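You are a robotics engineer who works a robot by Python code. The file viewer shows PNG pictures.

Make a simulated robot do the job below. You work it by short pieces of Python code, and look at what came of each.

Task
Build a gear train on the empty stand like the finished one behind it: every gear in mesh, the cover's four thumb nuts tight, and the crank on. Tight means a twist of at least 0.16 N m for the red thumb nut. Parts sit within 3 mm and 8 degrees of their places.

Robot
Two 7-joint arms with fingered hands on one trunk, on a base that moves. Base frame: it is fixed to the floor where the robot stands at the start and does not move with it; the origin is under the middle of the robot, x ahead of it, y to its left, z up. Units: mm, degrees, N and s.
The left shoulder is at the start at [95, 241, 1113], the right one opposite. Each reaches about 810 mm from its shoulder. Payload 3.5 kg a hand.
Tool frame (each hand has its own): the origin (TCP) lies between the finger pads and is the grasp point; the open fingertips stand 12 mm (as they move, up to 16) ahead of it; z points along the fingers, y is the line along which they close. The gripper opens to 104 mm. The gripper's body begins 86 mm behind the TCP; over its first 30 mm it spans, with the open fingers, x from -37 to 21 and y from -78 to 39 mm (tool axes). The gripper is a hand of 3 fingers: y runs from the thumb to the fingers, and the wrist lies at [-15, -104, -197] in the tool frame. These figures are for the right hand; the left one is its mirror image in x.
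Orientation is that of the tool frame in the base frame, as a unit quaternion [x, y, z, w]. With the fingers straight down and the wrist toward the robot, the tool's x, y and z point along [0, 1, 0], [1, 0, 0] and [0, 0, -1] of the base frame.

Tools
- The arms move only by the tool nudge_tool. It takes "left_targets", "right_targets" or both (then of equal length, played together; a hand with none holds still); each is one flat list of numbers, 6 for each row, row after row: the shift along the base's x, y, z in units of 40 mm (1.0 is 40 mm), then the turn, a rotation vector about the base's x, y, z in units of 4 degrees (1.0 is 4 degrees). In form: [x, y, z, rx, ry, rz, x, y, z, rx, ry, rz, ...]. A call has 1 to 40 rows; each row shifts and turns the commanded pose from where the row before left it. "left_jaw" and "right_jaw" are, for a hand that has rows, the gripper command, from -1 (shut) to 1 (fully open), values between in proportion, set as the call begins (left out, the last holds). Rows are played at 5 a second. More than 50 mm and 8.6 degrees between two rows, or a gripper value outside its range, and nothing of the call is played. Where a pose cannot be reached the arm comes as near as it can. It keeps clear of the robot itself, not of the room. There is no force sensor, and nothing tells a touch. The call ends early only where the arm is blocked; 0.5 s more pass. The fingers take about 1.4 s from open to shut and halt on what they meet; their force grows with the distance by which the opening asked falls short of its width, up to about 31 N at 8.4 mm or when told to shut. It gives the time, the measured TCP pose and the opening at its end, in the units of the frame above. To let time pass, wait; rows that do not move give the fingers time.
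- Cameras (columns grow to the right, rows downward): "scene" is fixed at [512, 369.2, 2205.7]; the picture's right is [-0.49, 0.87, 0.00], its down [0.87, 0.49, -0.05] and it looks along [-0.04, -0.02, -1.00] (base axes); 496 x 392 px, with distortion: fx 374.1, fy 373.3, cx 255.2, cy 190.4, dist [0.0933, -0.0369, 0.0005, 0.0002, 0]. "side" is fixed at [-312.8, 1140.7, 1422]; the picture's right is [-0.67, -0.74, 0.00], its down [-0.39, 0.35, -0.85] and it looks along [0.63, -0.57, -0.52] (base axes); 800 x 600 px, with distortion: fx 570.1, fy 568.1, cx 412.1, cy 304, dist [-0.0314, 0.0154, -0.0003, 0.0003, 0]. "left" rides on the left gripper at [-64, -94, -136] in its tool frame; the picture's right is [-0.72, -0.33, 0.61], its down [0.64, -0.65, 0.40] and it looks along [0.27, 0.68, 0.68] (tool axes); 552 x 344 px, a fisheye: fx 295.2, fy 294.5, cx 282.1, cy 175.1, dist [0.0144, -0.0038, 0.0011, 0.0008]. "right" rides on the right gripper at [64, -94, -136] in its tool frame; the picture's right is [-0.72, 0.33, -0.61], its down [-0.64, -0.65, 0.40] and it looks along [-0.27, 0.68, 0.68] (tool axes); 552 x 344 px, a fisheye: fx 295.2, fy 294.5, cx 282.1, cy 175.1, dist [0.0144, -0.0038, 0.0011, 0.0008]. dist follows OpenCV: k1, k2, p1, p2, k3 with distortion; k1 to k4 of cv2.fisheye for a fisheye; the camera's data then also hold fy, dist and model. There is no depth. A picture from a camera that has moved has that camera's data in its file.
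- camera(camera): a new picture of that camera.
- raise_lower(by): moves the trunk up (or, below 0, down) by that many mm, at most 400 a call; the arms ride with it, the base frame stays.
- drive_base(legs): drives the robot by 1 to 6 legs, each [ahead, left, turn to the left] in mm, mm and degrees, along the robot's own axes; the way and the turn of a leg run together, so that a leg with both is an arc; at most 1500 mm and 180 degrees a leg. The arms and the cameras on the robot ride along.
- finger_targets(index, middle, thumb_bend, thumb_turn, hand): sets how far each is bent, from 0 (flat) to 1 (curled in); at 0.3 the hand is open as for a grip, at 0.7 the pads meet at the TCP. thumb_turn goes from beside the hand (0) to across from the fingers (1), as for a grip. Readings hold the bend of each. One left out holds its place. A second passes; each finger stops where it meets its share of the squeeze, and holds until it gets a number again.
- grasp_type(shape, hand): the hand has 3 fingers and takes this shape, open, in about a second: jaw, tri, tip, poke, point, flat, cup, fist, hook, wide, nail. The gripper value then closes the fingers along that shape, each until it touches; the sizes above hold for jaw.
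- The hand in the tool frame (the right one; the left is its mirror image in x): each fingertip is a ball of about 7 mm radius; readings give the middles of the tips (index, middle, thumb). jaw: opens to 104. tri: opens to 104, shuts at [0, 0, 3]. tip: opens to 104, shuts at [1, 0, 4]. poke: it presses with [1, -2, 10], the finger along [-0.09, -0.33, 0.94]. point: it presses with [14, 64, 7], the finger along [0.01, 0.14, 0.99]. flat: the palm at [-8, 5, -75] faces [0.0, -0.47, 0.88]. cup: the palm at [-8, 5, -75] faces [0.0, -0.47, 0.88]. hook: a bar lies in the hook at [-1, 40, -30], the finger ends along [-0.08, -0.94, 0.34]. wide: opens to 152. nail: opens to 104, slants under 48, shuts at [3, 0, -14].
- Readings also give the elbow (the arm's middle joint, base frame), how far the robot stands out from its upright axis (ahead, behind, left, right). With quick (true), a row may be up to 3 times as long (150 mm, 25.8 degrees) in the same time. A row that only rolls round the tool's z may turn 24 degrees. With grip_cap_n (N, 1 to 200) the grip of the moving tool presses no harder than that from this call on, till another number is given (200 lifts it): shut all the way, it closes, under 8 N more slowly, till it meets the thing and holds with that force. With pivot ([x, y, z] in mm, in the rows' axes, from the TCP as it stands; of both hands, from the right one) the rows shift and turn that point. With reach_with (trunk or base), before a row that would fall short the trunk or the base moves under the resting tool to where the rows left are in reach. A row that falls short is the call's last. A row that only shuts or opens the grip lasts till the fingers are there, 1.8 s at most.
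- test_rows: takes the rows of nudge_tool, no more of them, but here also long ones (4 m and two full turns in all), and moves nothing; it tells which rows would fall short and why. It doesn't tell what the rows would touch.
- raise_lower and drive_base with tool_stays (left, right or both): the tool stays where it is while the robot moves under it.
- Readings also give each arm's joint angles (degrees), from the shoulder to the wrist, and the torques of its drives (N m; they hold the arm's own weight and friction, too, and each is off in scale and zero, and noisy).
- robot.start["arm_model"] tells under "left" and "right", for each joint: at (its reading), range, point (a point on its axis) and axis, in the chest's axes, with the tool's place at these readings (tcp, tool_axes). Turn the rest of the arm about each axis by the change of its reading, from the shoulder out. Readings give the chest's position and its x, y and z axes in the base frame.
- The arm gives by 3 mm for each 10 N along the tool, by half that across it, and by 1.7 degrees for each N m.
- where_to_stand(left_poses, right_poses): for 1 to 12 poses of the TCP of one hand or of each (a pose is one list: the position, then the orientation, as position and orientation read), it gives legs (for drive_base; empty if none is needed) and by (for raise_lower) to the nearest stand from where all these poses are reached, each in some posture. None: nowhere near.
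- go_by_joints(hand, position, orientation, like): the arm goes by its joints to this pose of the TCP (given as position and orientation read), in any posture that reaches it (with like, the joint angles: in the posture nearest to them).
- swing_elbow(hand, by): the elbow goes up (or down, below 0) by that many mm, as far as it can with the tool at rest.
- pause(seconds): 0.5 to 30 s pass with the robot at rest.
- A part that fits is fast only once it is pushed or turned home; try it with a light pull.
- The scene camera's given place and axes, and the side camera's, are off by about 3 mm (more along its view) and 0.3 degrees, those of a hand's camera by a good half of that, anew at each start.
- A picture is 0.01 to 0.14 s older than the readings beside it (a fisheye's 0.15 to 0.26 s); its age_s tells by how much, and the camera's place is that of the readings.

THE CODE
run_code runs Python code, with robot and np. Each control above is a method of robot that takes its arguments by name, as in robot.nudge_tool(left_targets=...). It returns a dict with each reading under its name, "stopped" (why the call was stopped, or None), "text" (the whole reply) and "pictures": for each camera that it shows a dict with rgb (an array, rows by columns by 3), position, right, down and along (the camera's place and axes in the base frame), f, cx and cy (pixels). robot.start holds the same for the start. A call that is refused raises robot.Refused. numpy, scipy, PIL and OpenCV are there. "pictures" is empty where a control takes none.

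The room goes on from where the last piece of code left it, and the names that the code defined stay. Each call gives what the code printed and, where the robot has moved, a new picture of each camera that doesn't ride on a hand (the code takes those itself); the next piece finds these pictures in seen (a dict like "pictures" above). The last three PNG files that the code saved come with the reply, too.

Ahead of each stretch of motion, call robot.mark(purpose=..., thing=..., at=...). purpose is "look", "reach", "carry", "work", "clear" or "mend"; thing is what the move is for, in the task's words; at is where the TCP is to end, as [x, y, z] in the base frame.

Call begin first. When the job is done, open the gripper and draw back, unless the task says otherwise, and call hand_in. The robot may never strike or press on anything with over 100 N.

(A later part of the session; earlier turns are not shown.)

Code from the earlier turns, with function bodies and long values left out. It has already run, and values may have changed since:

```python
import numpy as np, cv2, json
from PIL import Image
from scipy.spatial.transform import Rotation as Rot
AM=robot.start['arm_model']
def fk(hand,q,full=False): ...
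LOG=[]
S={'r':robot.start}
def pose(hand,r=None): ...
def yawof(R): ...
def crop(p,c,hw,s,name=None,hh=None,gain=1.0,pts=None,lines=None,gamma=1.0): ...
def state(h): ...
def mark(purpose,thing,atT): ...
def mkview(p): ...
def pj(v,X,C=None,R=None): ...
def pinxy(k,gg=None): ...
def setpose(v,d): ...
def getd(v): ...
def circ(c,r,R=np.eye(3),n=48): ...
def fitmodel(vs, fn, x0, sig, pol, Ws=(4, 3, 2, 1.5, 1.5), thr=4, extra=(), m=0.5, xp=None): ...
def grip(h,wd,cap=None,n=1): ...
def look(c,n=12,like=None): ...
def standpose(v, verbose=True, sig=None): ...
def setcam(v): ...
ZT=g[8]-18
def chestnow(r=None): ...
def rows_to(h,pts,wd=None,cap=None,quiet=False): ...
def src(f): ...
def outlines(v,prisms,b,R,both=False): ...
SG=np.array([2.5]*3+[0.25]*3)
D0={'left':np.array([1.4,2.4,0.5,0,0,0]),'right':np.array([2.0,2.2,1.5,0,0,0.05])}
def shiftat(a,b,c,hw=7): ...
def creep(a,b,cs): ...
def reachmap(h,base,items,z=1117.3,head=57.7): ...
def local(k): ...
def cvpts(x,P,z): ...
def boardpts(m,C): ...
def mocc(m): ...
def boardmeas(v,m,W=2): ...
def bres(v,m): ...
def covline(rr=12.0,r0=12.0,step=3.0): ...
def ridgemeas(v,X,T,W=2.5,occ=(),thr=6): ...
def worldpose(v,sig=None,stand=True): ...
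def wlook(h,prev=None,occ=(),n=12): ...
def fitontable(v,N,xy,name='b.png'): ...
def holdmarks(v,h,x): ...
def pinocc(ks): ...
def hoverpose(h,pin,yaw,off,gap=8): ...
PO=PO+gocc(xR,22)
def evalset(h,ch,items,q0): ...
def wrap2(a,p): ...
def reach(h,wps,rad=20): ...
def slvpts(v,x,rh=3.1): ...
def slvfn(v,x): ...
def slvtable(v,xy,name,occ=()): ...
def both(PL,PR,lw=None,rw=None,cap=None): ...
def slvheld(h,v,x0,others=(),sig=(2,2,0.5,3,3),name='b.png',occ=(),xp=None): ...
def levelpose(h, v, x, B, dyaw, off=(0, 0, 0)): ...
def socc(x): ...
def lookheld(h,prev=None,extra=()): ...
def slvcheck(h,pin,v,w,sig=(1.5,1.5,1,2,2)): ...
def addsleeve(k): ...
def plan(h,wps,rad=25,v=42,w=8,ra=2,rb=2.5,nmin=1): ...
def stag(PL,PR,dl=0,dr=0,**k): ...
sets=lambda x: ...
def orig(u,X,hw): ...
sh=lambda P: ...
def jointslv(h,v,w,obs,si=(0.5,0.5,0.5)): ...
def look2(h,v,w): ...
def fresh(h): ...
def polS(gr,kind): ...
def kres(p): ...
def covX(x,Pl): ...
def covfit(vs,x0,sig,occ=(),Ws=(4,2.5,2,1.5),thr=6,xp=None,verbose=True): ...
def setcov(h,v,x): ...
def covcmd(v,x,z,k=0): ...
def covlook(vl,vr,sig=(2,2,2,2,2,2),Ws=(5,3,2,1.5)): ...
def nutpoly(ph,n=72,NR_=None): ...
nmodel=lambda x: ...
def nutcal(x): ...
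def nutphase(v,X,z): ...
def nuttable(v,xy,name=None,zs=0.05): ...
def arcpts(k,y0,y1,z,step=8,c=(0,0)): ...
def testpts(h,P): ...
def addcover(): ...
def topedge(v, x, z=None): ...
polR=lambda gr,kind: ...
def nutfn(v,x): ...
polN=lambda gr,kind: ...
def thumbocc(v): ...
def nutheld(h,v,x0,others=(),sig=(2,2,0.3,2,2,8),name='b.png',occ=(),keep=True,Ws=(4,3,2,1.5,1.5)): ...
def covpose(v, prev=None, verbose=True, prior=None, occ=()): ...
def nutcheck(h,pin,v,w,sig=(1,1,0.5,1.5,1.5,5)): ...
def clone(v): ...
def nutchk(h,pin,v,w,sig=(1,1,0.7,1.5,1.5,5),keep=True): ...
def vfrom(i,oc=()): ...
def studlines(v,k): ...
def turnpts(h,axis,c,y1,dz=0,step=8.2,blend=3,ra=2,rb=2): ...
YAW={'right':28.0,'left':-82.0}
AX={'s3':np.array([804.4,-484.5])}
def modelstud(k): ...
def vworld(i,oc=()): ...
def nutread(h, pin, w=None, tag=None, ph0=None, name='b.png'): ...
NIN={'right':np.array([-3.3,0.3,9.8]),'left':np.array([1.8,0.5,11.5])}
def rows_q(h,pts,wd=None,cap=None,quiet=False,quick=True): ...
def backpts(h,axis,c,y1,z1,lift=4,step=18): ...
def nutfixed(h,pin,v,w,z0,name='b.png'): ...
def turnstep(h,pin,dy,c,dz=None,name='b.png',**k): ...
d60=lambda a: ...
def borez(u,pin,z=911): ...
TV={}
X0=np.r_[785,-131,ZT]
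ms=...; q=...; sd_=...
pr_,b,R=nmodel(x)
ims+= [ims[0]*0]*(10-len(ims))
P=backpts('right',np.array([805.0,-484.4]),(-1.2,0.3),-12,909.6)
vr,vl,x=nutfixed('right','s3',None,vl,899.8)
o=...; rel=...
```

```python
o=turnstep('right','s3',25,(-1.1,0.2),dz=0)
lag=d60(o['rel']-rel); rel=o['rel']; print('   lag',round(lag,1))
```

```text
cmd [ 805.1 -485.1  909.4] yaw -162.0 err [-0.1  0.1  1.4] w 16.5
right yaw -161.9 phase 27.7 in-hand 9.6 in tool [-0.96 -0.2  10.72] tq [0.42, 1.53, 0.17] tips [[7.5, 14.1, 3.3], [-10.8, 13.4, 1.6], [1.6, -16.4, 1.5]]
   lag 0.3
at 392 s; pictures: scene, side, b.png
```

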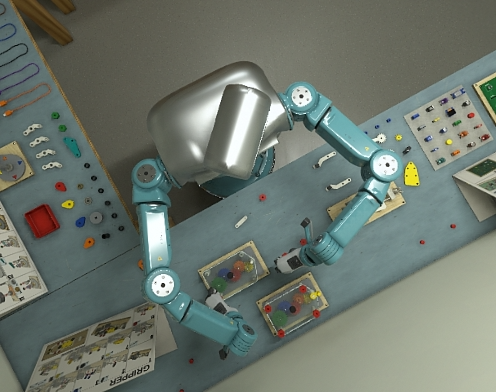

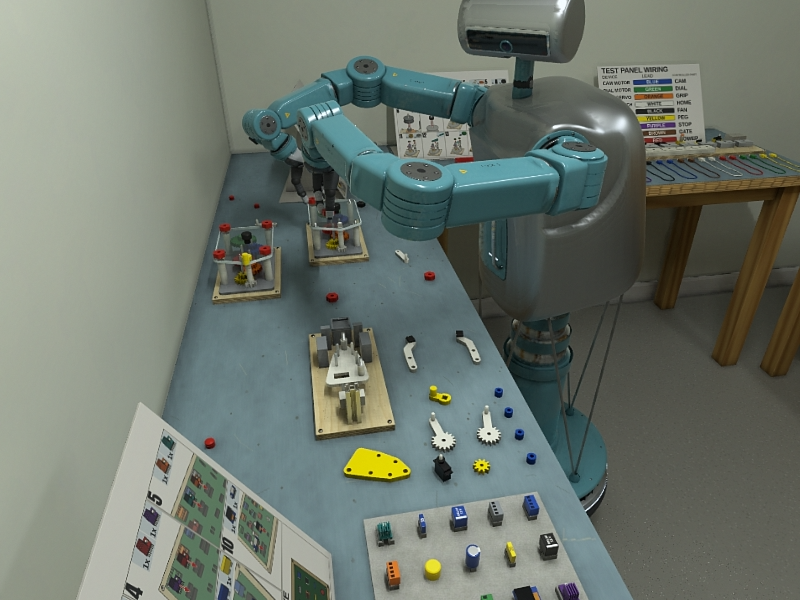

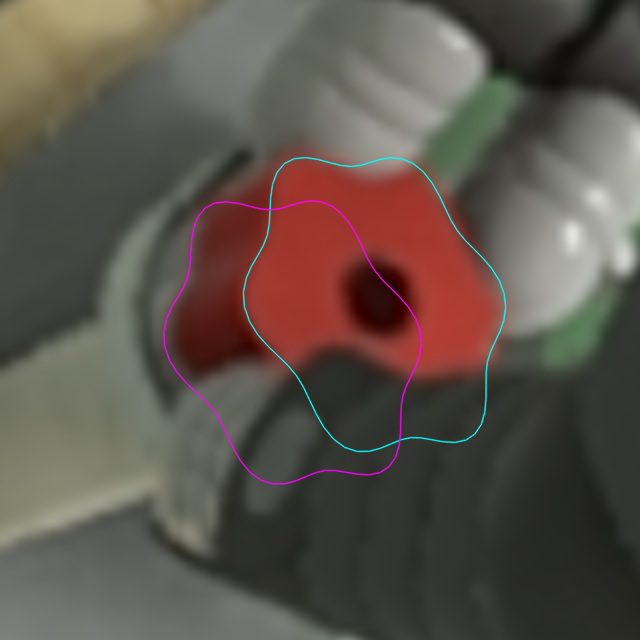

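```python
for dy in (35,35,40,40):
    o=turnstep('right','s3',dy,(-1.1,0.2),dz=0)
    lag=d60(o['rel']-rel); rel=o['rel']; print('   lag',round(lag,1))
    if abs(lag)>7 or S['r']['right_joint torques'][6]>0.35 or abs(o['intool'][0]+1.3)>2.5: break
```

```text
cmd [ 804.5 -485.2  909.4] yaw -197.0 err [0.5 0.8 1.4] w 16.5
right yaw 163.3 phase 55.8 in-hand 12.5 in tool [-0.97 -0.08 10.72] tq [0.61, 1.05, 0.1] tips [[8.2, 12.8, 3.0], [-10.8, 13.4, 1.6], [1.6, -16.4, 1.5]]
   lag 2.9
cmd [ 803.9 -484.9  909.4] yaw -232.0 err [-1.8 -0.1  1.5] w 16.5
right yaw 128.5 phase 28.2 in-hand 19.7 in tool [-1.69 -0.18 10.65] tq [1.67, 0.36, 0.11] tips [[8.2, 12.8, 3.0], [-10.8, 13.4, 1.6], [-1.1, -17.5, 2.1]]
   lag 7.3
at 396 s; pictures: scene, side, b.png
```

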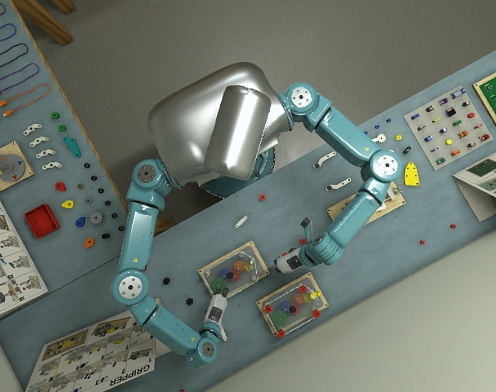

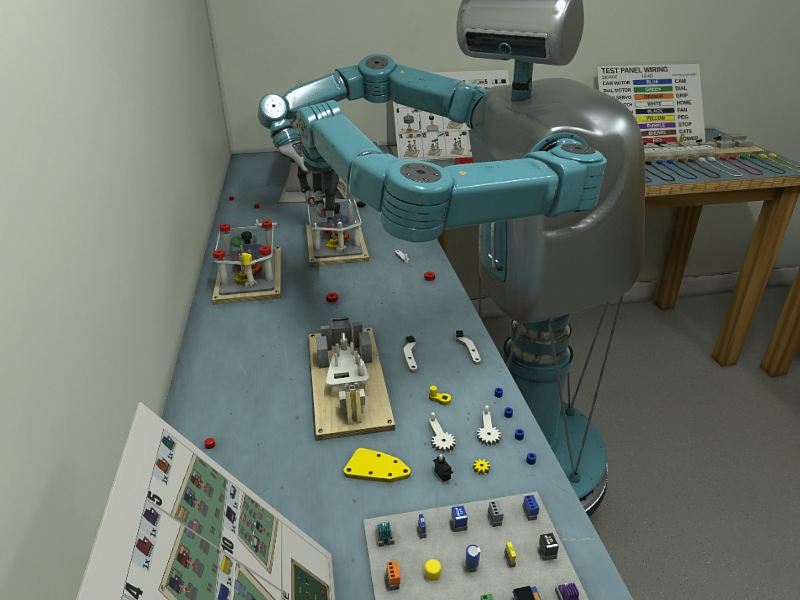

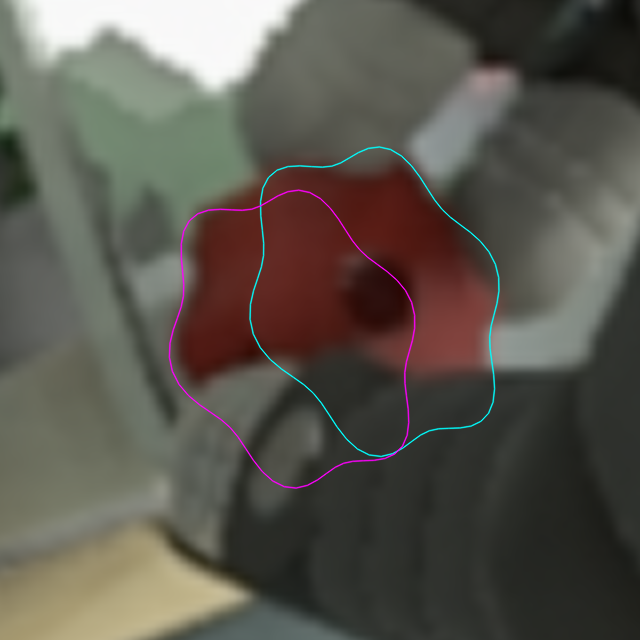

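```python
for dy in (28,28):
    o=turnstep('right','s3',dy,(-1.1,0.2),dz=-0.2)
    lag=d60(o['rel']-rel); rel=o['rel']; print('   lag',round(lag,1))
    if abs(lag)>14 or S['r']['right_joint torques'][6]>0.35 or abs(o['intool'][0]+1.3)>2.5: break
```

```text
cmd [ 803.6 -484.5  909.1] yaw -260.0 err [-0.7 -2.2  2.8] w 16.5
right yaw 100.8 phase 57.7 in-hand 16.9 in tool [-2.5  -0.17 10.63] tq [1.46, -0.43, 0.24] tips [[8.2, 12.8, 3.0], [-11.2, 14.9, 2.5], [-1.1, -17.5, 2.1]]
   lag -2.8
cmd [ 803.5 -484.   908.9] yaw -288.0 err [-6.3  4.9  2.9] w 9.3
right yaw 72.6 phase 14.8 in-hand 2.2 in tool [-1.2  0.2 10.4] tq [-2.02, -1.47, -0.45] tips [[5.9, 7.7, 2.6], [-11.9, 12.9, 4.5], [9.6, 1.5, -1.9]]
   lag -14.7
at 399 s; pictures: scene, side, b.png
```

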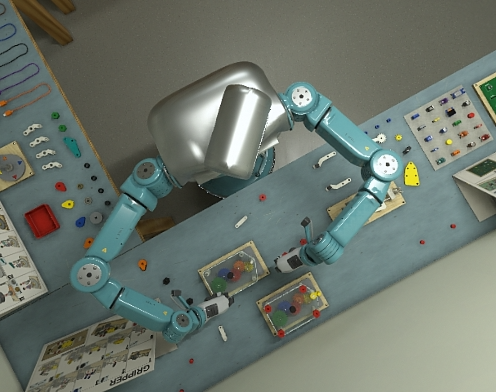

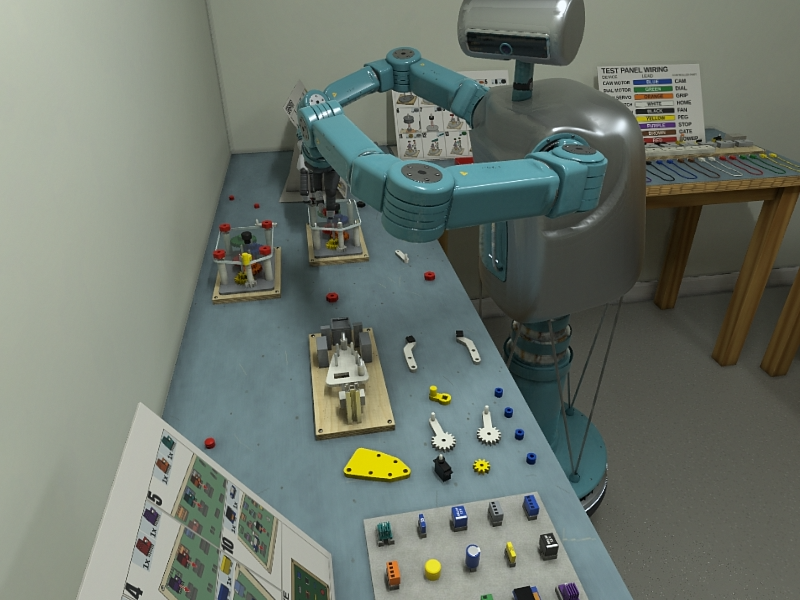

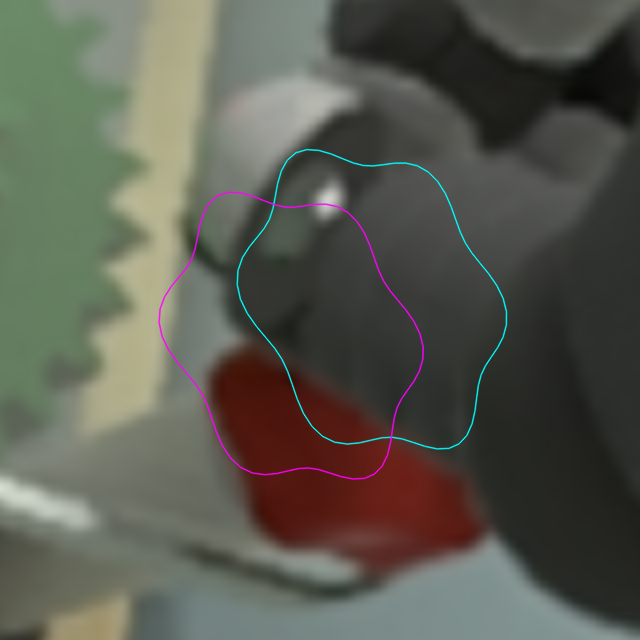

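```python
s=state('right'); s[3]=YAW['right']; mark('mend','red thumb nut',s+[0,0,5,0,0,0])
rows_to('right',[s+[-1,0.5,2.5,0,0,0],s+[-0.5,0.3,5,0,0,0],s+[0,0,5,0,0,0]],wd=42)
NIN['right']=np.array([-1.2,0.2,15.5])
o=nutread('right','s3',None,name='a.png')
vr,vl,x=nutfixed('right','s3',None,vl,899.3); print(borez(vl,'s3',910))
```

```text
right T [ 802.7 -483.   915.4] yaw 72.2 tilt [ 0.1 -0.1] w 42.2 elb [ 533.6 -702.1 1171. ] q [ 129   60 -125   96  -48   52  124]
t 399.7 base T [ 279.8 -208.9] 57.7 chest [ 357.3 -212.3 1114.8] stopped None
  right cmd [ 803.5 -484.   913.9   72.     0.     0. ] err [-0.8  0.9  1.5] tips [[7.0, 29.1, 3.8], [-10.7, 28.1, 3.1], [-0.3, -29.4, 3.5]]
right yaw 72.2 phase 4.2 in-hand 52.0 in tool [-1.33 -0.79 16.06] tq [0.33, -0.27, 0.0] tips [[7.0, 29.1, 3.8], [-10.7, 28.1, 3.1], [-0.3, -29.4, 3.5]]
right stand fit [ 1.84  1.69  1.65  0.05  0.12 -0.05] +- [0.22 0.14 0.27] n 245 med 0.12 tcp [ 804.55 -481.33  917.05]
left stand fit [ 1.92  1.93 -0.08  0.12  0.08 -0.07] +- [0.35 0.29 0.57] n 321 med 0.13 tcp [ 775.79 -216.33  984.82]
nut [ 806.81 -481.58  899.34   -0.5     0.73    4.04] +- [0.11 0.09 0.1  0.4  0.4  0.63] (186, 0.22) [118, 68] | in tool [-2.26  0.41 17.71] top [-2.34  0.56  7.11]
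phase 4.0 in-hand 51.9 pin-nut [-0.8 -0.2] axis in cmd frame [ 805.8 -484.2]
(np.float64(899.18), np.float64(-1.54))
at 400 s; pictures: scene, side, a.png, b.png
```

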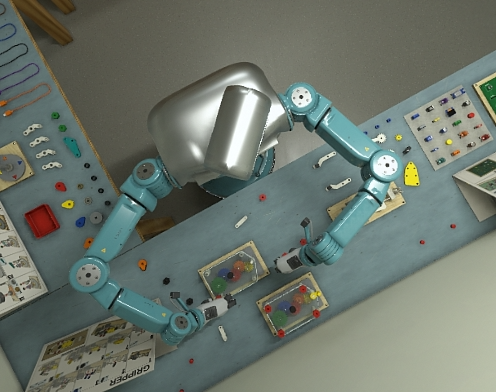

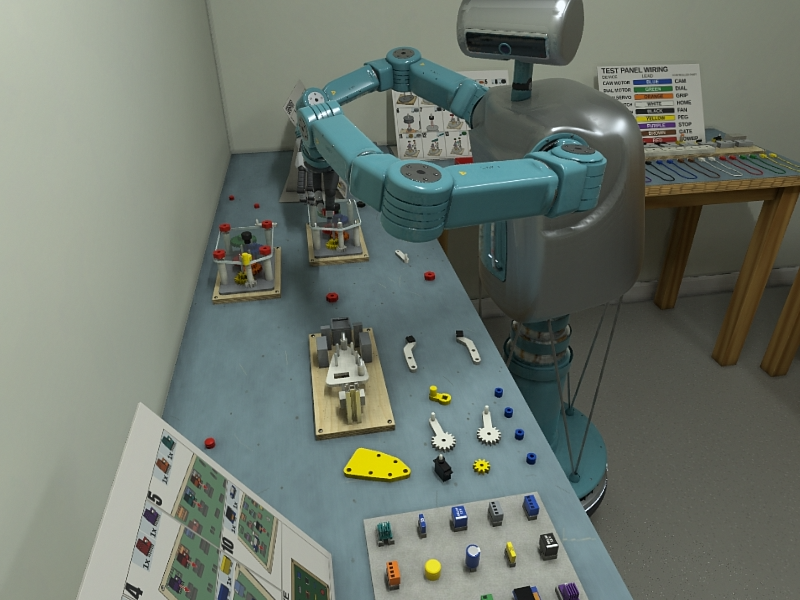

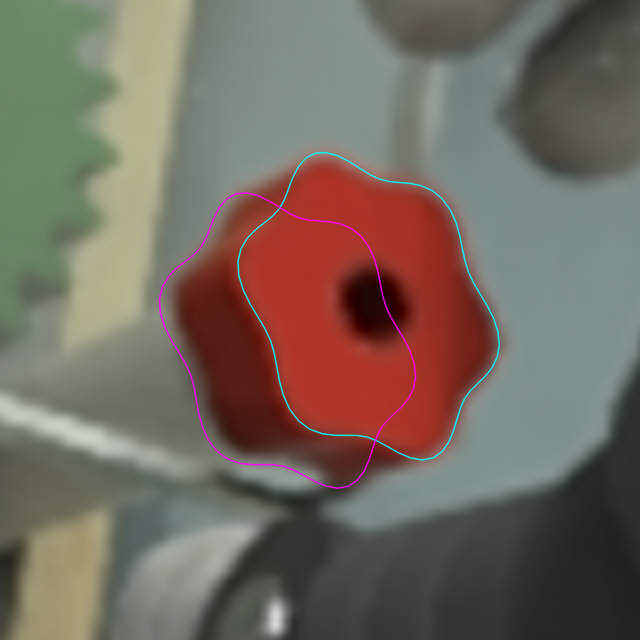

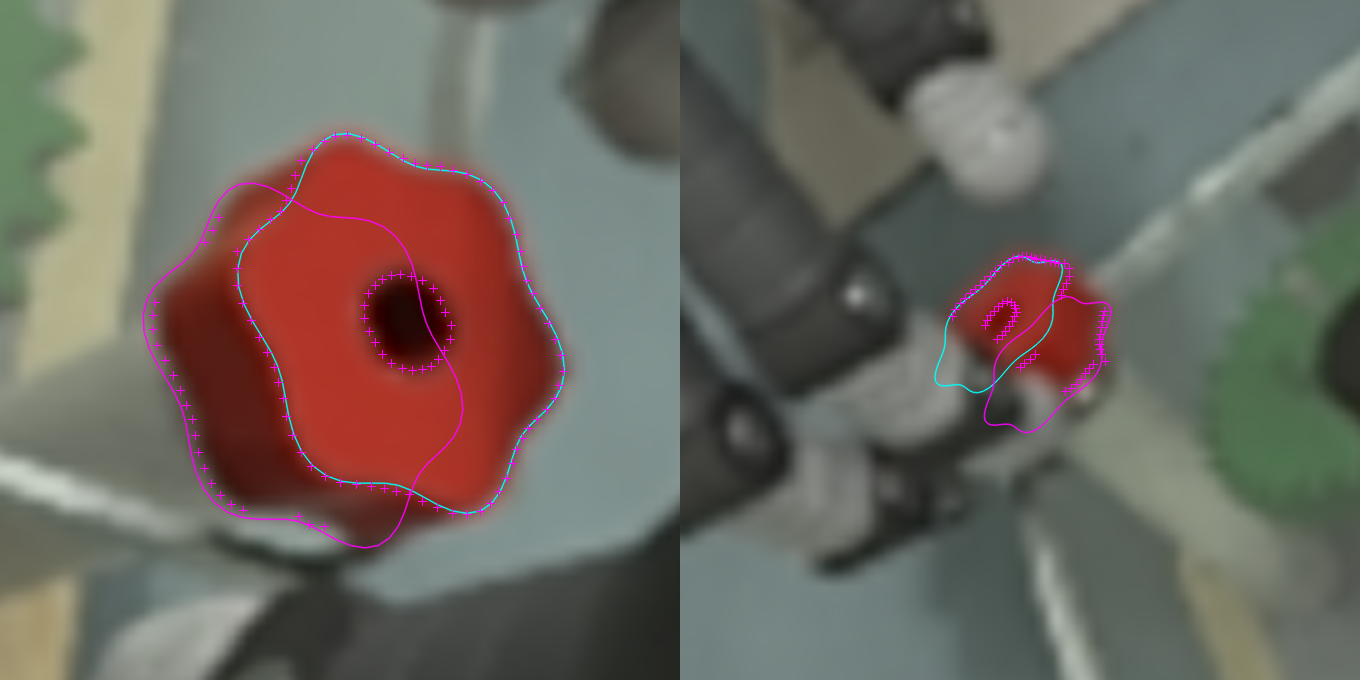

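```python
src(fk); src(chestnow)
seenR={}
for p in LOG:
    r=p['r']; 
    if 'right_joint torques' in r: seenR[round(r['time'],2)]=r
RR=[seenR[k] for k in sorted(seenR)]; print(len(RR), [round(r['time']) for r in RR])
```

```text
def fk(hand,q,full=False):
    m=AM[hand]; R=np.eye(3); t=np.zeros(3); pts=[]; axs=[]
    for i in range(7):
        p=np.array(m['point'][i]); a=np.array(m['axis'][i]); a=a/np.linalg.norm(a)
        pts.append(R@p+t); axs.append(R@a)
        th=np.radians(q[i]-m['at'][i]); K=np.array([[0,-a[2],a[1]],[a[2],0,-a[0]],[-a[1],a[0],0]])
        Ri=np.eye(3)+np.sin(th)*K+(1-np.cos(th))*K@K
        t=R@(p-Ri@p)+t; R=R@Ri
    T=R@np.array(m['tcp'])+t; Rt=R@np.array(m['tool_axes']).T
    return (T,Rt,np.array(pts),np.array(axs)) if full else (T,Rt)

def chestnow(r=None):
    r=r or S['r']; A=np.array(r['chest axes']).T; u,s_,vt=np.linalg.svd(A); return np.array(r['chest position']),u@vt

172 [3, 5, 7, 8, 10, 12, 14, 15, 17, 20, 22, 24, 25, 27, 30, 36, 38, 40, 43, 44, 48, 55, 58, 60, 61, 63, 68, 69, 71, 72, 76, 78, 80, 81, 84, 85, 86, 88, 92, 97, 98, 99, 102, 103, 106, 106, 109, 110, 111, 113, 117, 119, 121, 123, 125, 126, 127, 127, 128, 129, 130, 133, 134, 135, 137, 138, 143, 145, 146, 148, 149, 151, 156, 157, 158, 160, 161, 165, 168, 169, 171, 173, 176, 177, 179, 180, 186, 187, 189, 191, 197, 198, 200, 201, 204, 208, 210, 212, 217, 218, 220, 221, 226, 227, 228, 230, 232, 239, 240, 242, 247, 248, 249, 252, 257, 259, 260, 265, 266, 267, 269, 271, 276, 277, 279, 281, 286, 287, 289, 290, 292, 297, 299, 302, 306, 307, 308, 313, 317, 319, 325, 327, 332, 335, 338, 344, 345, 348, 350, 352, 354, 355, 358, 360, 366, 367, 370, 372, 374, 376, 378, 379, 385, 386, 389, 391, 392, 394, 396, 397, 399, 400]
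at 400 s; pictures: none, as the robot has not moved
```

```python
def armgeo(h,r):
    q=r[h+'_joint angles']; m=AM[h]; c,Rc=chestnow(r); R=np.eye(3); t=np.zeros(3); P=[];A=[];RL=[]
    for i in range(7):
        p=np.array(m['point'][i]); a=np.array(m['axis'][i]); a=a/np.linalg.norm(a); P.append(Rc@(R@p+t)+c); A.append(Rc@R@a)
        Ri=Rot.from_rotvec(a*np.radians(q[i]-m['at'][i])).as_matrix(); t=R@(p-Ri@p)+t; R=R@Ri; RL.append(Rc@R)
    T=Rc@(R@np.array(m['tcp'])+t)+c; Rt=Rc@R@np.array(m['tool_axes']).T
    return np.array(P)/1000,np.array(A),RL,T/1000,Rt
def gfeat(h,r,i):
    P,A,RL,T,Rt=armgeo(h,r); f=[1.0]
    for k in range(i,7): f+=list(np.cross(RL[k].T,[0,0,1.])@A[i])
    return np.array(f)
GM={}
for h in ('right','left'):
    free=[r for r in RR if r['time']<307.5 or h=='left' or r['right_grip_width']>30]
    u={}
    for r in free: u[tuple(np.round(np.array(r[h+'_joint angles'])/2))]=r
    free=list(u.values()); GM[h]=[]; sds=[]
    for i in range(7):
        F=np.array([gfeat(h,r,i) for r in free]); y=np.array([r[h+'_joint torques'][i] for r in free]); w=np.ones(len(y))
        for _ in range(5):
            co=np.linalg.solve((F*w[:,None]).T@F+1e-3*np.eye(F.shape[1]),(F*w[:,None]).T@y); e=y-F@co; s_=1.48*np.median(np.abs(e))+1e-3; w=1/(1+(e/(2.5*s_))**2)
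        GM[h].append(co); sds.append(s_)
    GM[h+'sd']=np.array(sds); print(h,len(free),np.round(sds,3))
def wrench(h,r=None,pt=(-1.3,0.2,4)):
    r=r or S['r']; P,A,RL,T,Rt=armgeo(h,r); e=np.array([r[h+'_joint torques'][i]-gfeat(h,r,i)@GM[h][i] for i in range(7)])
    X=T+Rt@np.array(pt)/1000; J=np.c_[np.cross(A,X-P)@Rt,A@Rt]; sd=GM[h+'sd']*1.2; pr=np.array([30,30,30,0.15,0.15,2])
    Aa=np.r_[J/sd[:,None],np.diag(1/pr)]; w=np.linalg.lstsq(Aa,np.r_[e/sd,np.zeros(6)],rcond=None)[0]; C=np.sqrt(np.diag(np.linalg.inv(Aa.T@Aa)))
    return w,C,e
for r in RR:
    if r['time']>305:
        w,C,e=wrench('right',r); print('%.0f yaw %4.0f w %.0f  F %5.1f %5.1f %5.1f  twist %5.2f +- %.2f  e567 %5.2f %5.2f %5.2f'%(r['time'],yawof(pose('right',r)[1]),r['right_grip_width'],*w[:3],w[5],C[5],*e[4:]))
```

```text
right 71 [0.2 0.5 0.1 0.1 0.1 0.  0. ]
left 88 [0.3 0.4 0.2 0.2 0.1 0.1 0. ]
306 yaw   28 w 15  F  -0.1   0.0   0.1  twist -0.01 +- 0.09  e567  0.02 -0.04  0.01
307 yaw   28 w 15  F   0.3   0.7   0.4  twist  0.06 +- 0.09  e567 -0.06 -0.07  0.02
308 yaw   28 w 15  F   0.6  -3.8   2.5  twist  0.03 +- 0.09  e567  0.30  0.87 -0.04
313 yaw -152 w 16  F  -1.9  -0.5   1.4  twist  0.15 +- 0.07  e567  0.48 -0.14 -0.02
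317 yaw   98 w 16  F   2.8  -2.3  -0.6  twist  0.08 +- 0.09  e567 -0.21  0.57  0.10
319 yaw   44 w 15  F   2.8  -2.1   0.3  twist  0.09 +- 0.10  e567  0.34  0.42  0.11
325 yaw   32 w 43  F  -0.2  -0.2  -0.6  twist -0.04 +- 0.09  e567  0.05  0.01 -0.01
327 yaw   32 w 16  F  -0.4   0.2   0.3  twist  0.05 +- 0.09  e567 -0.15 -0.03  0.00
332 yaw -152 w 17  F  -4.0   1.5   0.2  twist  0.08 +- 0.07  e567  0.89  0.28 -0.06
335 yaw  118 w 17  F  -2.5   3.2  -1.1  twist  0.08 +- 0.08  e567  1.02 -0.41  0.01
338 yaw   46 w 17  F  -1.9  -0.2  -3.9  twist  0.09 +- 0.09  e567 -0.40 -0.54 -0.05
344 yaw   15 w 41  F   0.0  -0.1   0.1  twist -0.07 +- 0.08  e567  0.10 -0.05 -0.02
345 yaw   15 w 15  F  -1.2  -1.5  -0.4  twist  0.12 +- 0.08  e567 -0.24  0.51 -0.06
348 yaw  -75 w 13  F  -7.4  -1.8  -0.6  twist  0.19 +- 0.08  e567  1.56  1.05 -0.24
350 yaw -120 w 14  F  -9.8  -1.0   0.1  twist  0.08 +- 0.07  e567  2.15  0.32 -0.30
352 yaw -165 w 14  F  -7.2   1.9   0.1  twist  0.16 +- 0.06  e567  1.87  0.02 -0.23
354 yaw -165 w 34  F   0.0  -0.0  -0.0  twist  0.01 +- 0.06  e567 -0.01 -0.02  0.01
355 yaw -165 w 16  F   0.1   2.7  -0.6  twist  0.09 +- 0.06  e567  0.13  0.63  0.12
358 yaw  105 w 16  F   3.1   0.6  -1.2  twist  0.05 +- 0.08  e567  0.34  0.67  0.16
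360 yaw   46 w 16  F   2.6  -1.6   0.1  twist  0.17 +- 0.10  e567  0.28  0.34  0.15
366 yaw  -10 w 41  F   0.4   0.0   0.3  twist  0.07 +- 0.08  e567  0.01  0.01  0.04
367 yaw  -10 w 17  F  -1.6   1.7  -3.1  twist -0.02 +- 0.08  e567 -0.43  0.20 -0.00
370 yaw -100 w 16  F  -3.9   1.5  -0.6  twist  0.13 +- 0.07  e567  0.71  0.93 -0.08
372 yaw -150 w 16  F  -2.1   4.1  -0.8  twist  0.16 +- 0.07  e567  0.71  1.01  0.02
374 yaw  160 w 16  F  -0.6   4.7  -0.4  twist  0.12 +- 0.07  e567  0.87  0.57  0.08
376 yaw  110 w 16  F   0.1   3.4  -1.1  twist  0.14 +- 0.08  e567  0.89 -0.03  0.13
378 yaw   60 w 16  F  -2.5   0.8  -1.7  twist  0.08 +- 0.09  e567 -0.24 -0.70 -0.04
379 yaw   45 w 16  F  -0.2  -0.7  -2.7  twist  0.12 +- 0.10  e567 -0.10 -0.29  0.04
385 yaw  -12 w 41  F  -1.0  -0.0  -0.5  twist -0.05 +- 0.08  e567  0.16  0.14 -0.06
386 yaw  -12 w 18  F  -1.3   0.9  -2.6  twist -0.03 +- 0.08  e567 -0.32  0.19 -0.02
389 yaw  -92 w 17  F   0.1   1.3  -0.2  twist  0.14 +- 0.08  e567 -0.01  0.39  0.04
391 yaw -137 w 17  F  -1.2   3.3  -0.5  twist  0.12 +- 0.07  e567  0.37  0.90  0.00
392 yaw -162 w 16  F  -0.8   4.5  -1.6  twist  0.14 +- 0.06  e567  0.41  1.03  0.15
394 yaw  163 w 16  F   0.9   1.7  -1.5  twist  0.11 +- 0.07  e567  0.39  0.63  0.08
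396 yaw  128 w 16  F  -0.6   3.3  -0.9  twist  0.18 +- 0.08  e567  1.24  0.14  0.09
397 yaw  101 w 16  F  -0.9   3.5  -2.2  twist  0.28 +- 0.09  e567  0.98 -0.45  0.22
399 yaw   73 w 9  F -10.6  -7.1  -0.1  twist  0.07 +- 0.09  e567 -2.37 -1.19 -0.47
400 yaw   72 w 42  F  -0.1  -0.0   0.2  twist -0.03 +- 0.09  e567 -0.02  0.02 -0.02
at 400 s; pictures: none, as the robot has not moved
```

```python
P=backpts('right',np.array([804.9,-484.1]),(-0.5,0.2),-172,908.0,lift=0,step=14); P=P[1:]; n=len(P); z0=state('right')[2]; P[:,2]=z0+(908.0-z0)*np.clip(((np.arange(n)+1)/n-0.3)/0.7,0,1)
mark('reach','red thumb nut',P[-1])
rows_q('right',P); YAW['right']=-172.0
NIN['right']=np.array([-0.8,0.2,10.2])
o=nutread('right','s3',None,name='a.png')
vr,vl,x=nutfixed('right','s3',None,vl,899.3); print(borez(vl,'s3',910), wrench('right')[0])
```

```text
right T [ 805.  -485.1  910.3] yaw -171.8 tilt [ 0.2 -0.2] w 42.4 elb [ 652.4 -563.5 1153.3] q [ 113   27 -114   60  -58  113   22]
t 402.4 base T [ 279.8 -208.9] 57.7 chest [ 355.  -211.6 1117.2] stopped None
  right cmd [ 805.2 -484.6  908.  -172.     0.     0. ] err [-0.2 -0.6  2.3] tips [[7.0, 29.1, 3.8], [-10.7, 28.1, 3.1], [-0.3, -29.4, 3.5]]
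right yaw -171.8 phase 5.3 in-hand 57.1 in tool [-0.26 -0.17 10.73] tq [0.03, 0.63, 0.0] tips [[7.0, 29.1, 3.8], [-10.7, 28.1, 3.1], [-0.3, -29.4, 3.5]]
right stand fit [ 1.47  3.52  1.32 -0.2   0.05 -1.06] +- [0.19 0.22 0.61] n 164 med 0.10 tcp [ 806.46 -481.6   911.62]
left stand fit [ 2.09  1.7  -0.14  0.13  0.09 -0.06] +- [0.33 0.28 0.56] n 322 med 0.12 tcp [ 775.85 -216.38  984.76]
nut [ 805.85 -480.83  899.87    0.01   -0.39    4.42] +- [0.09 0.08 0.08 0.4  0.34 0.57] (234, 0.23) [121, 113] | in tool [-0.85  0.54 11.75] top [-0.85  0.59  1.15]
phase 4.4 in-hand 57.3 pin-nut [ 0.2 -1. ] axis in cmd frame [ 804.6 -483.8]
(np.float64(899.42), np.float64(-0.46)) [ 0.5  0.6  1.  -0.1 -0.  -0. ]
at 402 s; pictures: scene, side, a.png, b.png
```

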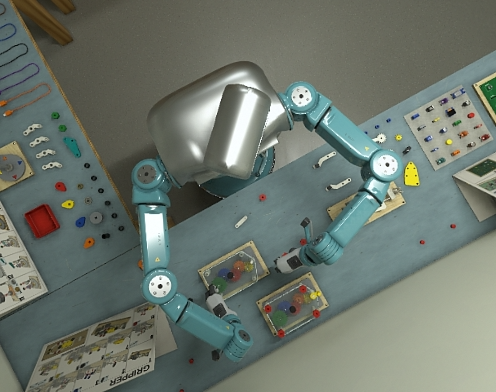

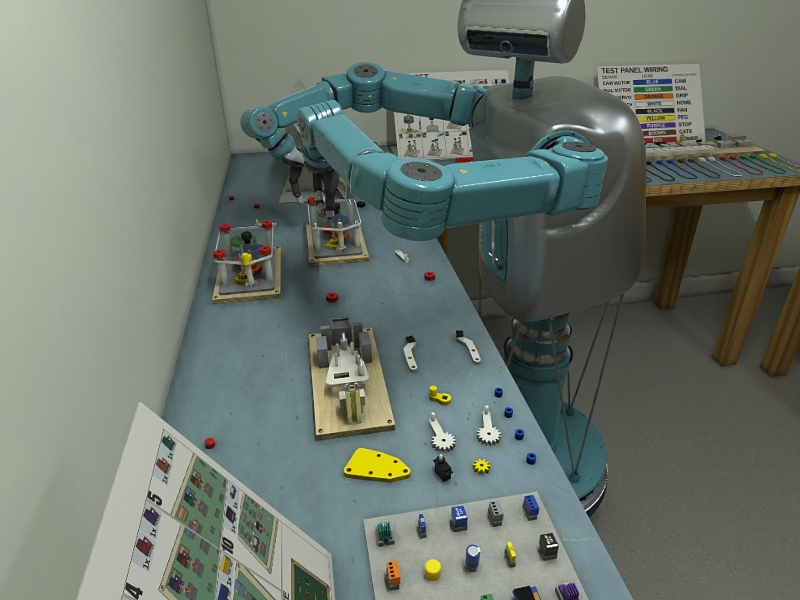

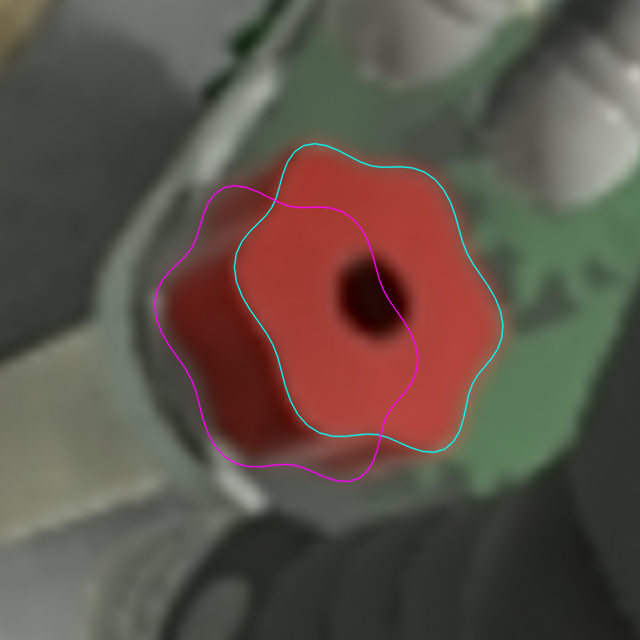

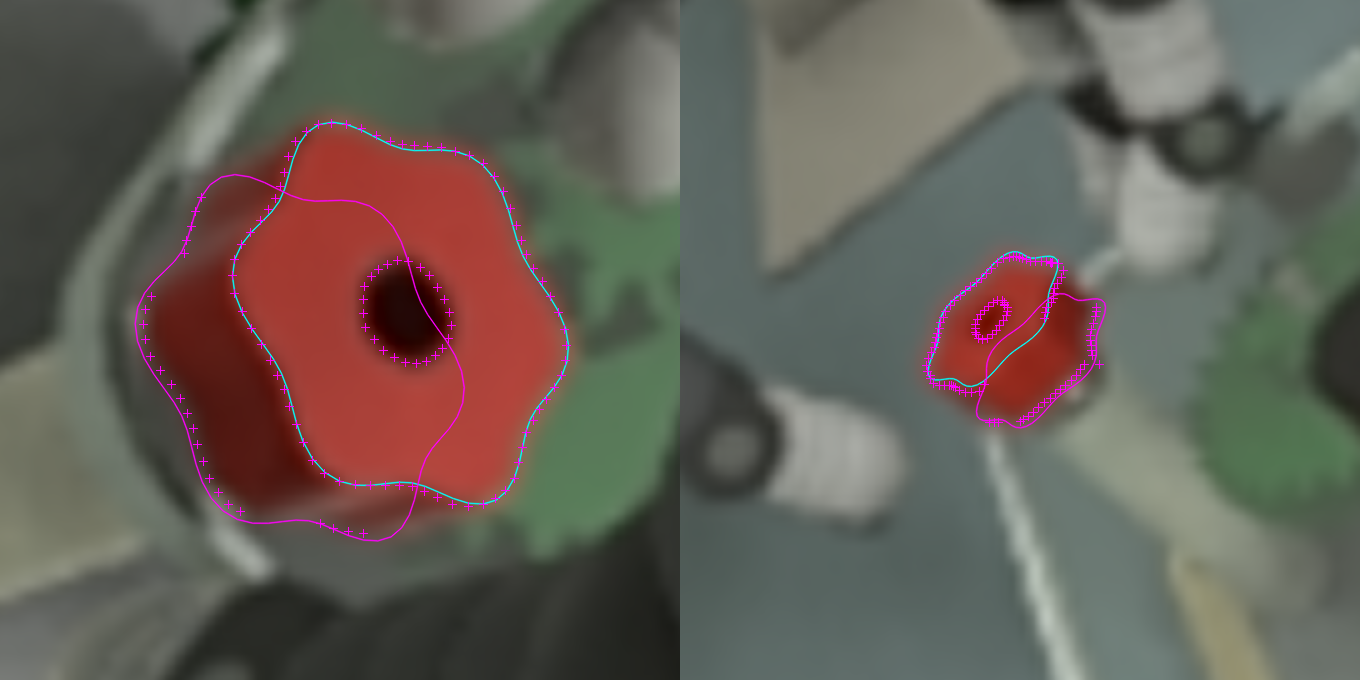

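```python
def wr(h,pt=None):
    w,C,e=wrench(h,pt=(-1.3 if h=='right' else 1.3,0.2,4)); print('   F %5.1f %5.1f %5.1f  M %5.2f %5.2f twist %5.2f +- %.2f  e7 %5.2f'%(*w,C[5],e[6])); return w
s=state('right'); s[3]=YAW['right']; rows_to('right',[s-[0,0,1.0,0,0,0],s-[0,0,1.6,0,0,0]]); w=wr('right')
o=nutread('right','s3',None,name='a.png')
```

```text
right T [ 804.7 -483.8  910.5] yaw -171.8 tilt [ 0.3 -0. ] w 42.6 elb [ 651.2 -562.2 1152.2] q [ 113   27 -114   60  -58  113   22]
t 403.1 base T [ 279.8 -208.9] 57.7 chest [ 354.9 -211.6 1117.3] stopped None
  right cmd [ 805.2 -484.6  906.4 -172.     0.     0. ] err [-0.5  0.8  4.1] tips [[7.0, 29.1, 3.8], [-10.7, 28.1, 3.1], [-0.3, -29.4, 3.5]]
   F   0.6  -0.0   1.0  M -0.11 -0.11 twist  0.11 +- 0.06  e7  0.02
right yaw -171.8 phase 4.5 in-hand 56.3 in tool [-0.88  0.57 10.48] tq [0.1, 0.48, 0.04] tips [[7.0, 29.1, 3.8], [-10.7, 28.1, 3.1], [-0.3, -29.4, 3.5]]
at 403 s; pictures: scene, side, a.png
```

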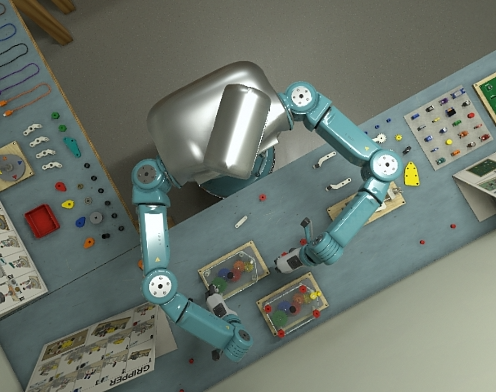

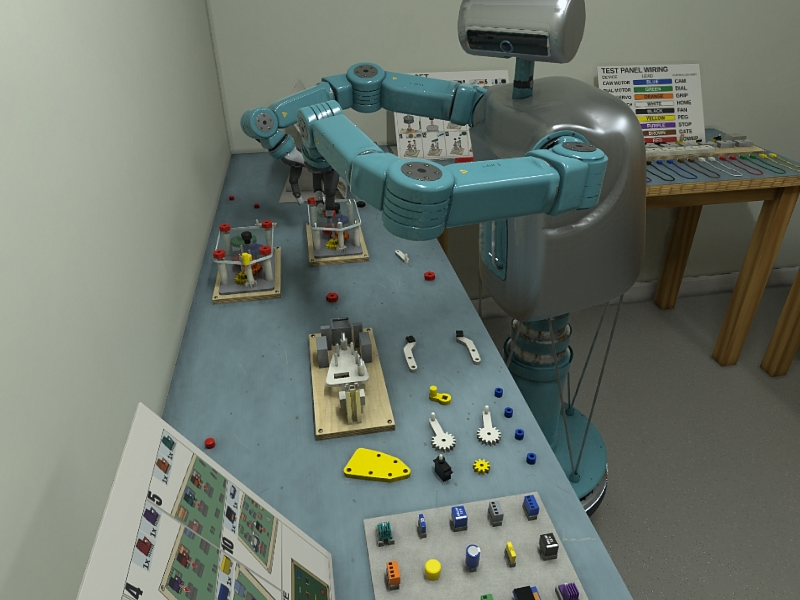

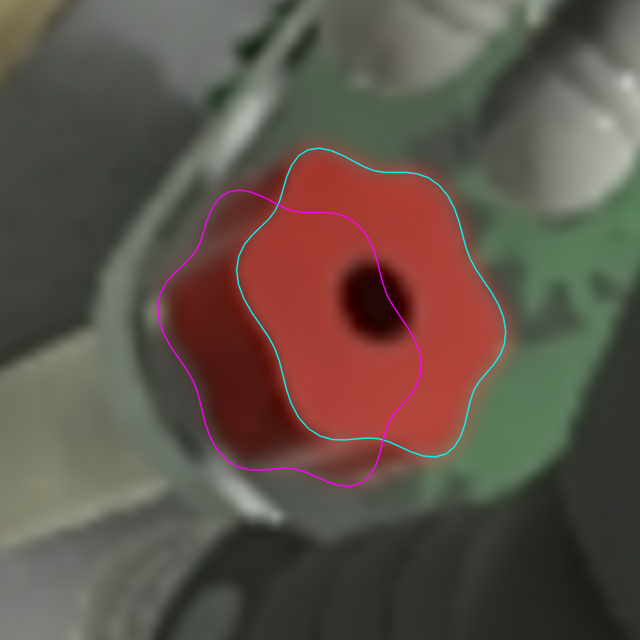

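```python
r1=[p['r'] for p in LOG if abs(p['r']['time']-402.4)<0.2][-1]; r2=S['r']
with np.printoptions(precision=2):
    for r in (RR[-1],r1,r2):
        w,C,e=wrench('right',r); print(r['time'],e,r['right_joint angles'],r['chest position'])
    P_,A_,RL_,T_,Rt_=armgeo('right',r2); X=T_+Rt_@np.array([-2,28,10])/1000; print('per N down',(np.cross(A_,X-P_)@Rt_)[:,2])
    print(GM['rightsd'])
u=look('left',24); u['occ']=vl['occ']; setpose(u,getd(vl)); standpose(u,sig=SG)
v=o['v']; v['occ']=vr['occ']; setpose(v,getd(vr)); standpose(v,sig=SG)
tp=np.array([v['t']+v['Rt']@np.array(t) for t in S['r']['right_fingertips']]); print(tp)
c=pj(u,np.r_[pinxy('s3'),903])[0]
L=[]
for t,r_ in zip(tp,(7.2,7.2,8.3)):
    d=t-u['C']; d/=np.linalg.norm(d); e1=np.cross(d,[0,0,1]); e1/=np.linalg.norm(e1); e2=np.cross(d,e1); a=np.linspace(0,2*np.pi,40); L.append(pj(u,t+r_*(np.cos(a)[:,None]*e1+np.sin(a)[:,None]*e2)))
    L.append((pj(u,circ(np.r_[t[:2],897.4],3,np.eye(3))),(255,255,0)))
crop(u['p'],c,40,12,'a.png',lines=L,gamma=0.8);
```

```text
399.7 [-0.1  -0.08 -0.08 -0.02 -0.02  0.02 -0.02] [128.6, 60.0, -125.3, 96.0, -47.5, 51.7, 124.4] [370.4, 188.6, 1114.8]
402.4 [-0.74 -0.74 -0.37 -0.09 -0.04  0.14 -0.02] [112.7, 26.6, -114.3, 59.6, -58.0, 112.9, 22.2] [368.6, 187.0, 1117.2]
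403.1 [-0.69 -0.39 -0.21 -0.39  0.03 -0.01  0.02] [112.6, 26.6, -114.3, 59.5, -58.0, 112.9, 22.2] [368.5, 186.9, 1117.3]
per N down [-0.4   0.   -0.15  0.05 -0.03 -0.13 -0.01]
[0.16 0.5  0.15 0.15 0.06 0.04 0.03]
left stand fit [ 2.32  1.81 -0.11  0.11  0.12 -0.06] +- [0.33 0.29 0.59] n 316 med 0.12 tcp [ 776.03 -216.19  984.79]
right stand fit [ 1.55  1.97 -1.02 -0.18  0.03  0.  ] +- [0.19 0.22 0.61] n 161 med 0.07 tcp [ 806.27 -481.79  909.48]
[[ 778.5 -492.9  905.7]
 [ 776.9 -475.2  906.4]
 [ 835.3 -477.3  906. ]]
a.png origin (223, 57) scale 12
at 403 s; pictures: a.png
```

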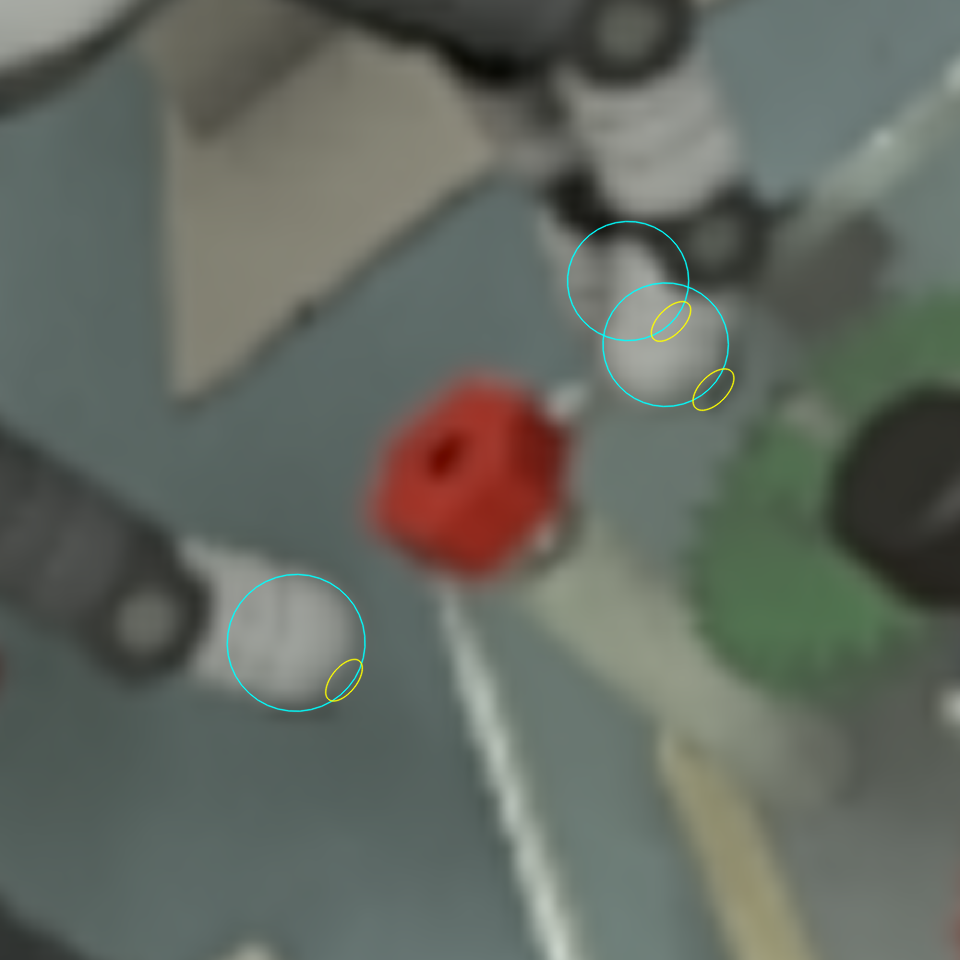

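```python
mark('work','red thumb nut',state('right'))
s=state('right'); s[3]=YAW['right']; rows_to('right',[s+[0,0,0.6,0,0,0],s+[0,0,1.4,0,0,0],s+[0,0,1.4,0,0,0]],wd=7,cap=31)
o=nutread('right','s3',None,name=None); w=wr('right'); rel=o['rel']; ph=o['ph']
AX['s3']=np.array([804.8,-484.1])
for dy in (12,12):
    o=turnstep('right','s3',dy,(-0.5,0.2),dz=0,ra=1,rb=1); w=wr('right')
    print('   nut turned %.1f lag %.1f'%(-d60(o['ph']-ph),d60(o['rel']-rel))); rel=o['rel']; ph=o['ph']
    if w[5]>0.35 or abs(w[0])>6 or abs(o['intool'][0]+1)>2.2: break
```

```text
right T [ 805.3 -486.4  910.6] yaw -171.9 tilt [ 0.2 -0.2] w 10.0 elb [ 651.2 -562.2 1152.2] q [ 113   27 -114   60  -58  113   22]
t 404.9 base T [ 279.8 -208.9] 57.7 chest [ 355.3 -211.9 1117.2] stopped None
  right cmd [ 805.2 -484.6  907.8 -172.     0.     0. ] err [ 0.2 -1.9  2.8] tips [[8.4, 10.3, 3.1], [-10.6, 9.9, 2.5], [1.5, -12.0, 1.8]]
right yaw -171.9 phase 44.1 in-hand 35.9 in tool [-0.73  0.93 10.17] tq [0.86, 1.05, -0.03] tips [[8.4, 10.3, 3.1], [-10.6, 9.9, 2.5], [1.5, -12.0, 1.8]]
   F  -1.9   3.2  -0.2  M -0.16 -0.12 twist  0.08 +- 0.06  e7 -0.05
cmd [ 805.  -484.6  907.8] yaw -184.0 err [ 0.1 -1.5  2.6] w 9.6
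right yaw 176.5 phase 40.9 in-hand 44.4 in tool [-0.65 -0.01 10.2 ] tq [1.49, 0.01, -0.05] tips [[6.8, 9.5, 4.1], [-10.0, 11.3, 3.3], [0.0, -12.7, 3.1]]
   F  -5.4   1.9   0.6  M -0.04 -0.10 twist  0.23 +- 0.06  e7 -0.07
   nut turned 3.2 lag 8.4
cmd [ 804.9 -484.6  907.8] yaw -196.0 err [-0.6 -3.4  1.2] w 9.7
right yaw 164.4 phase 33.5 in-hand 49.0 in tool [-1.75 -0.96 10.23] tq [1.67, -0.33, -0.09] tips [[5.9, 10.3, 3.0], [-9.7, 11.7, 3.8], [3.5, -13.0, 3.0]]
   F  -5.7   1.0   0.3  M -0.20 -0.18 twist  0.28 +- 0.07  e7 -0.11
   nut turned 7.4 lag 4.7
at 407 s; pictures: scene, side, b.png
```

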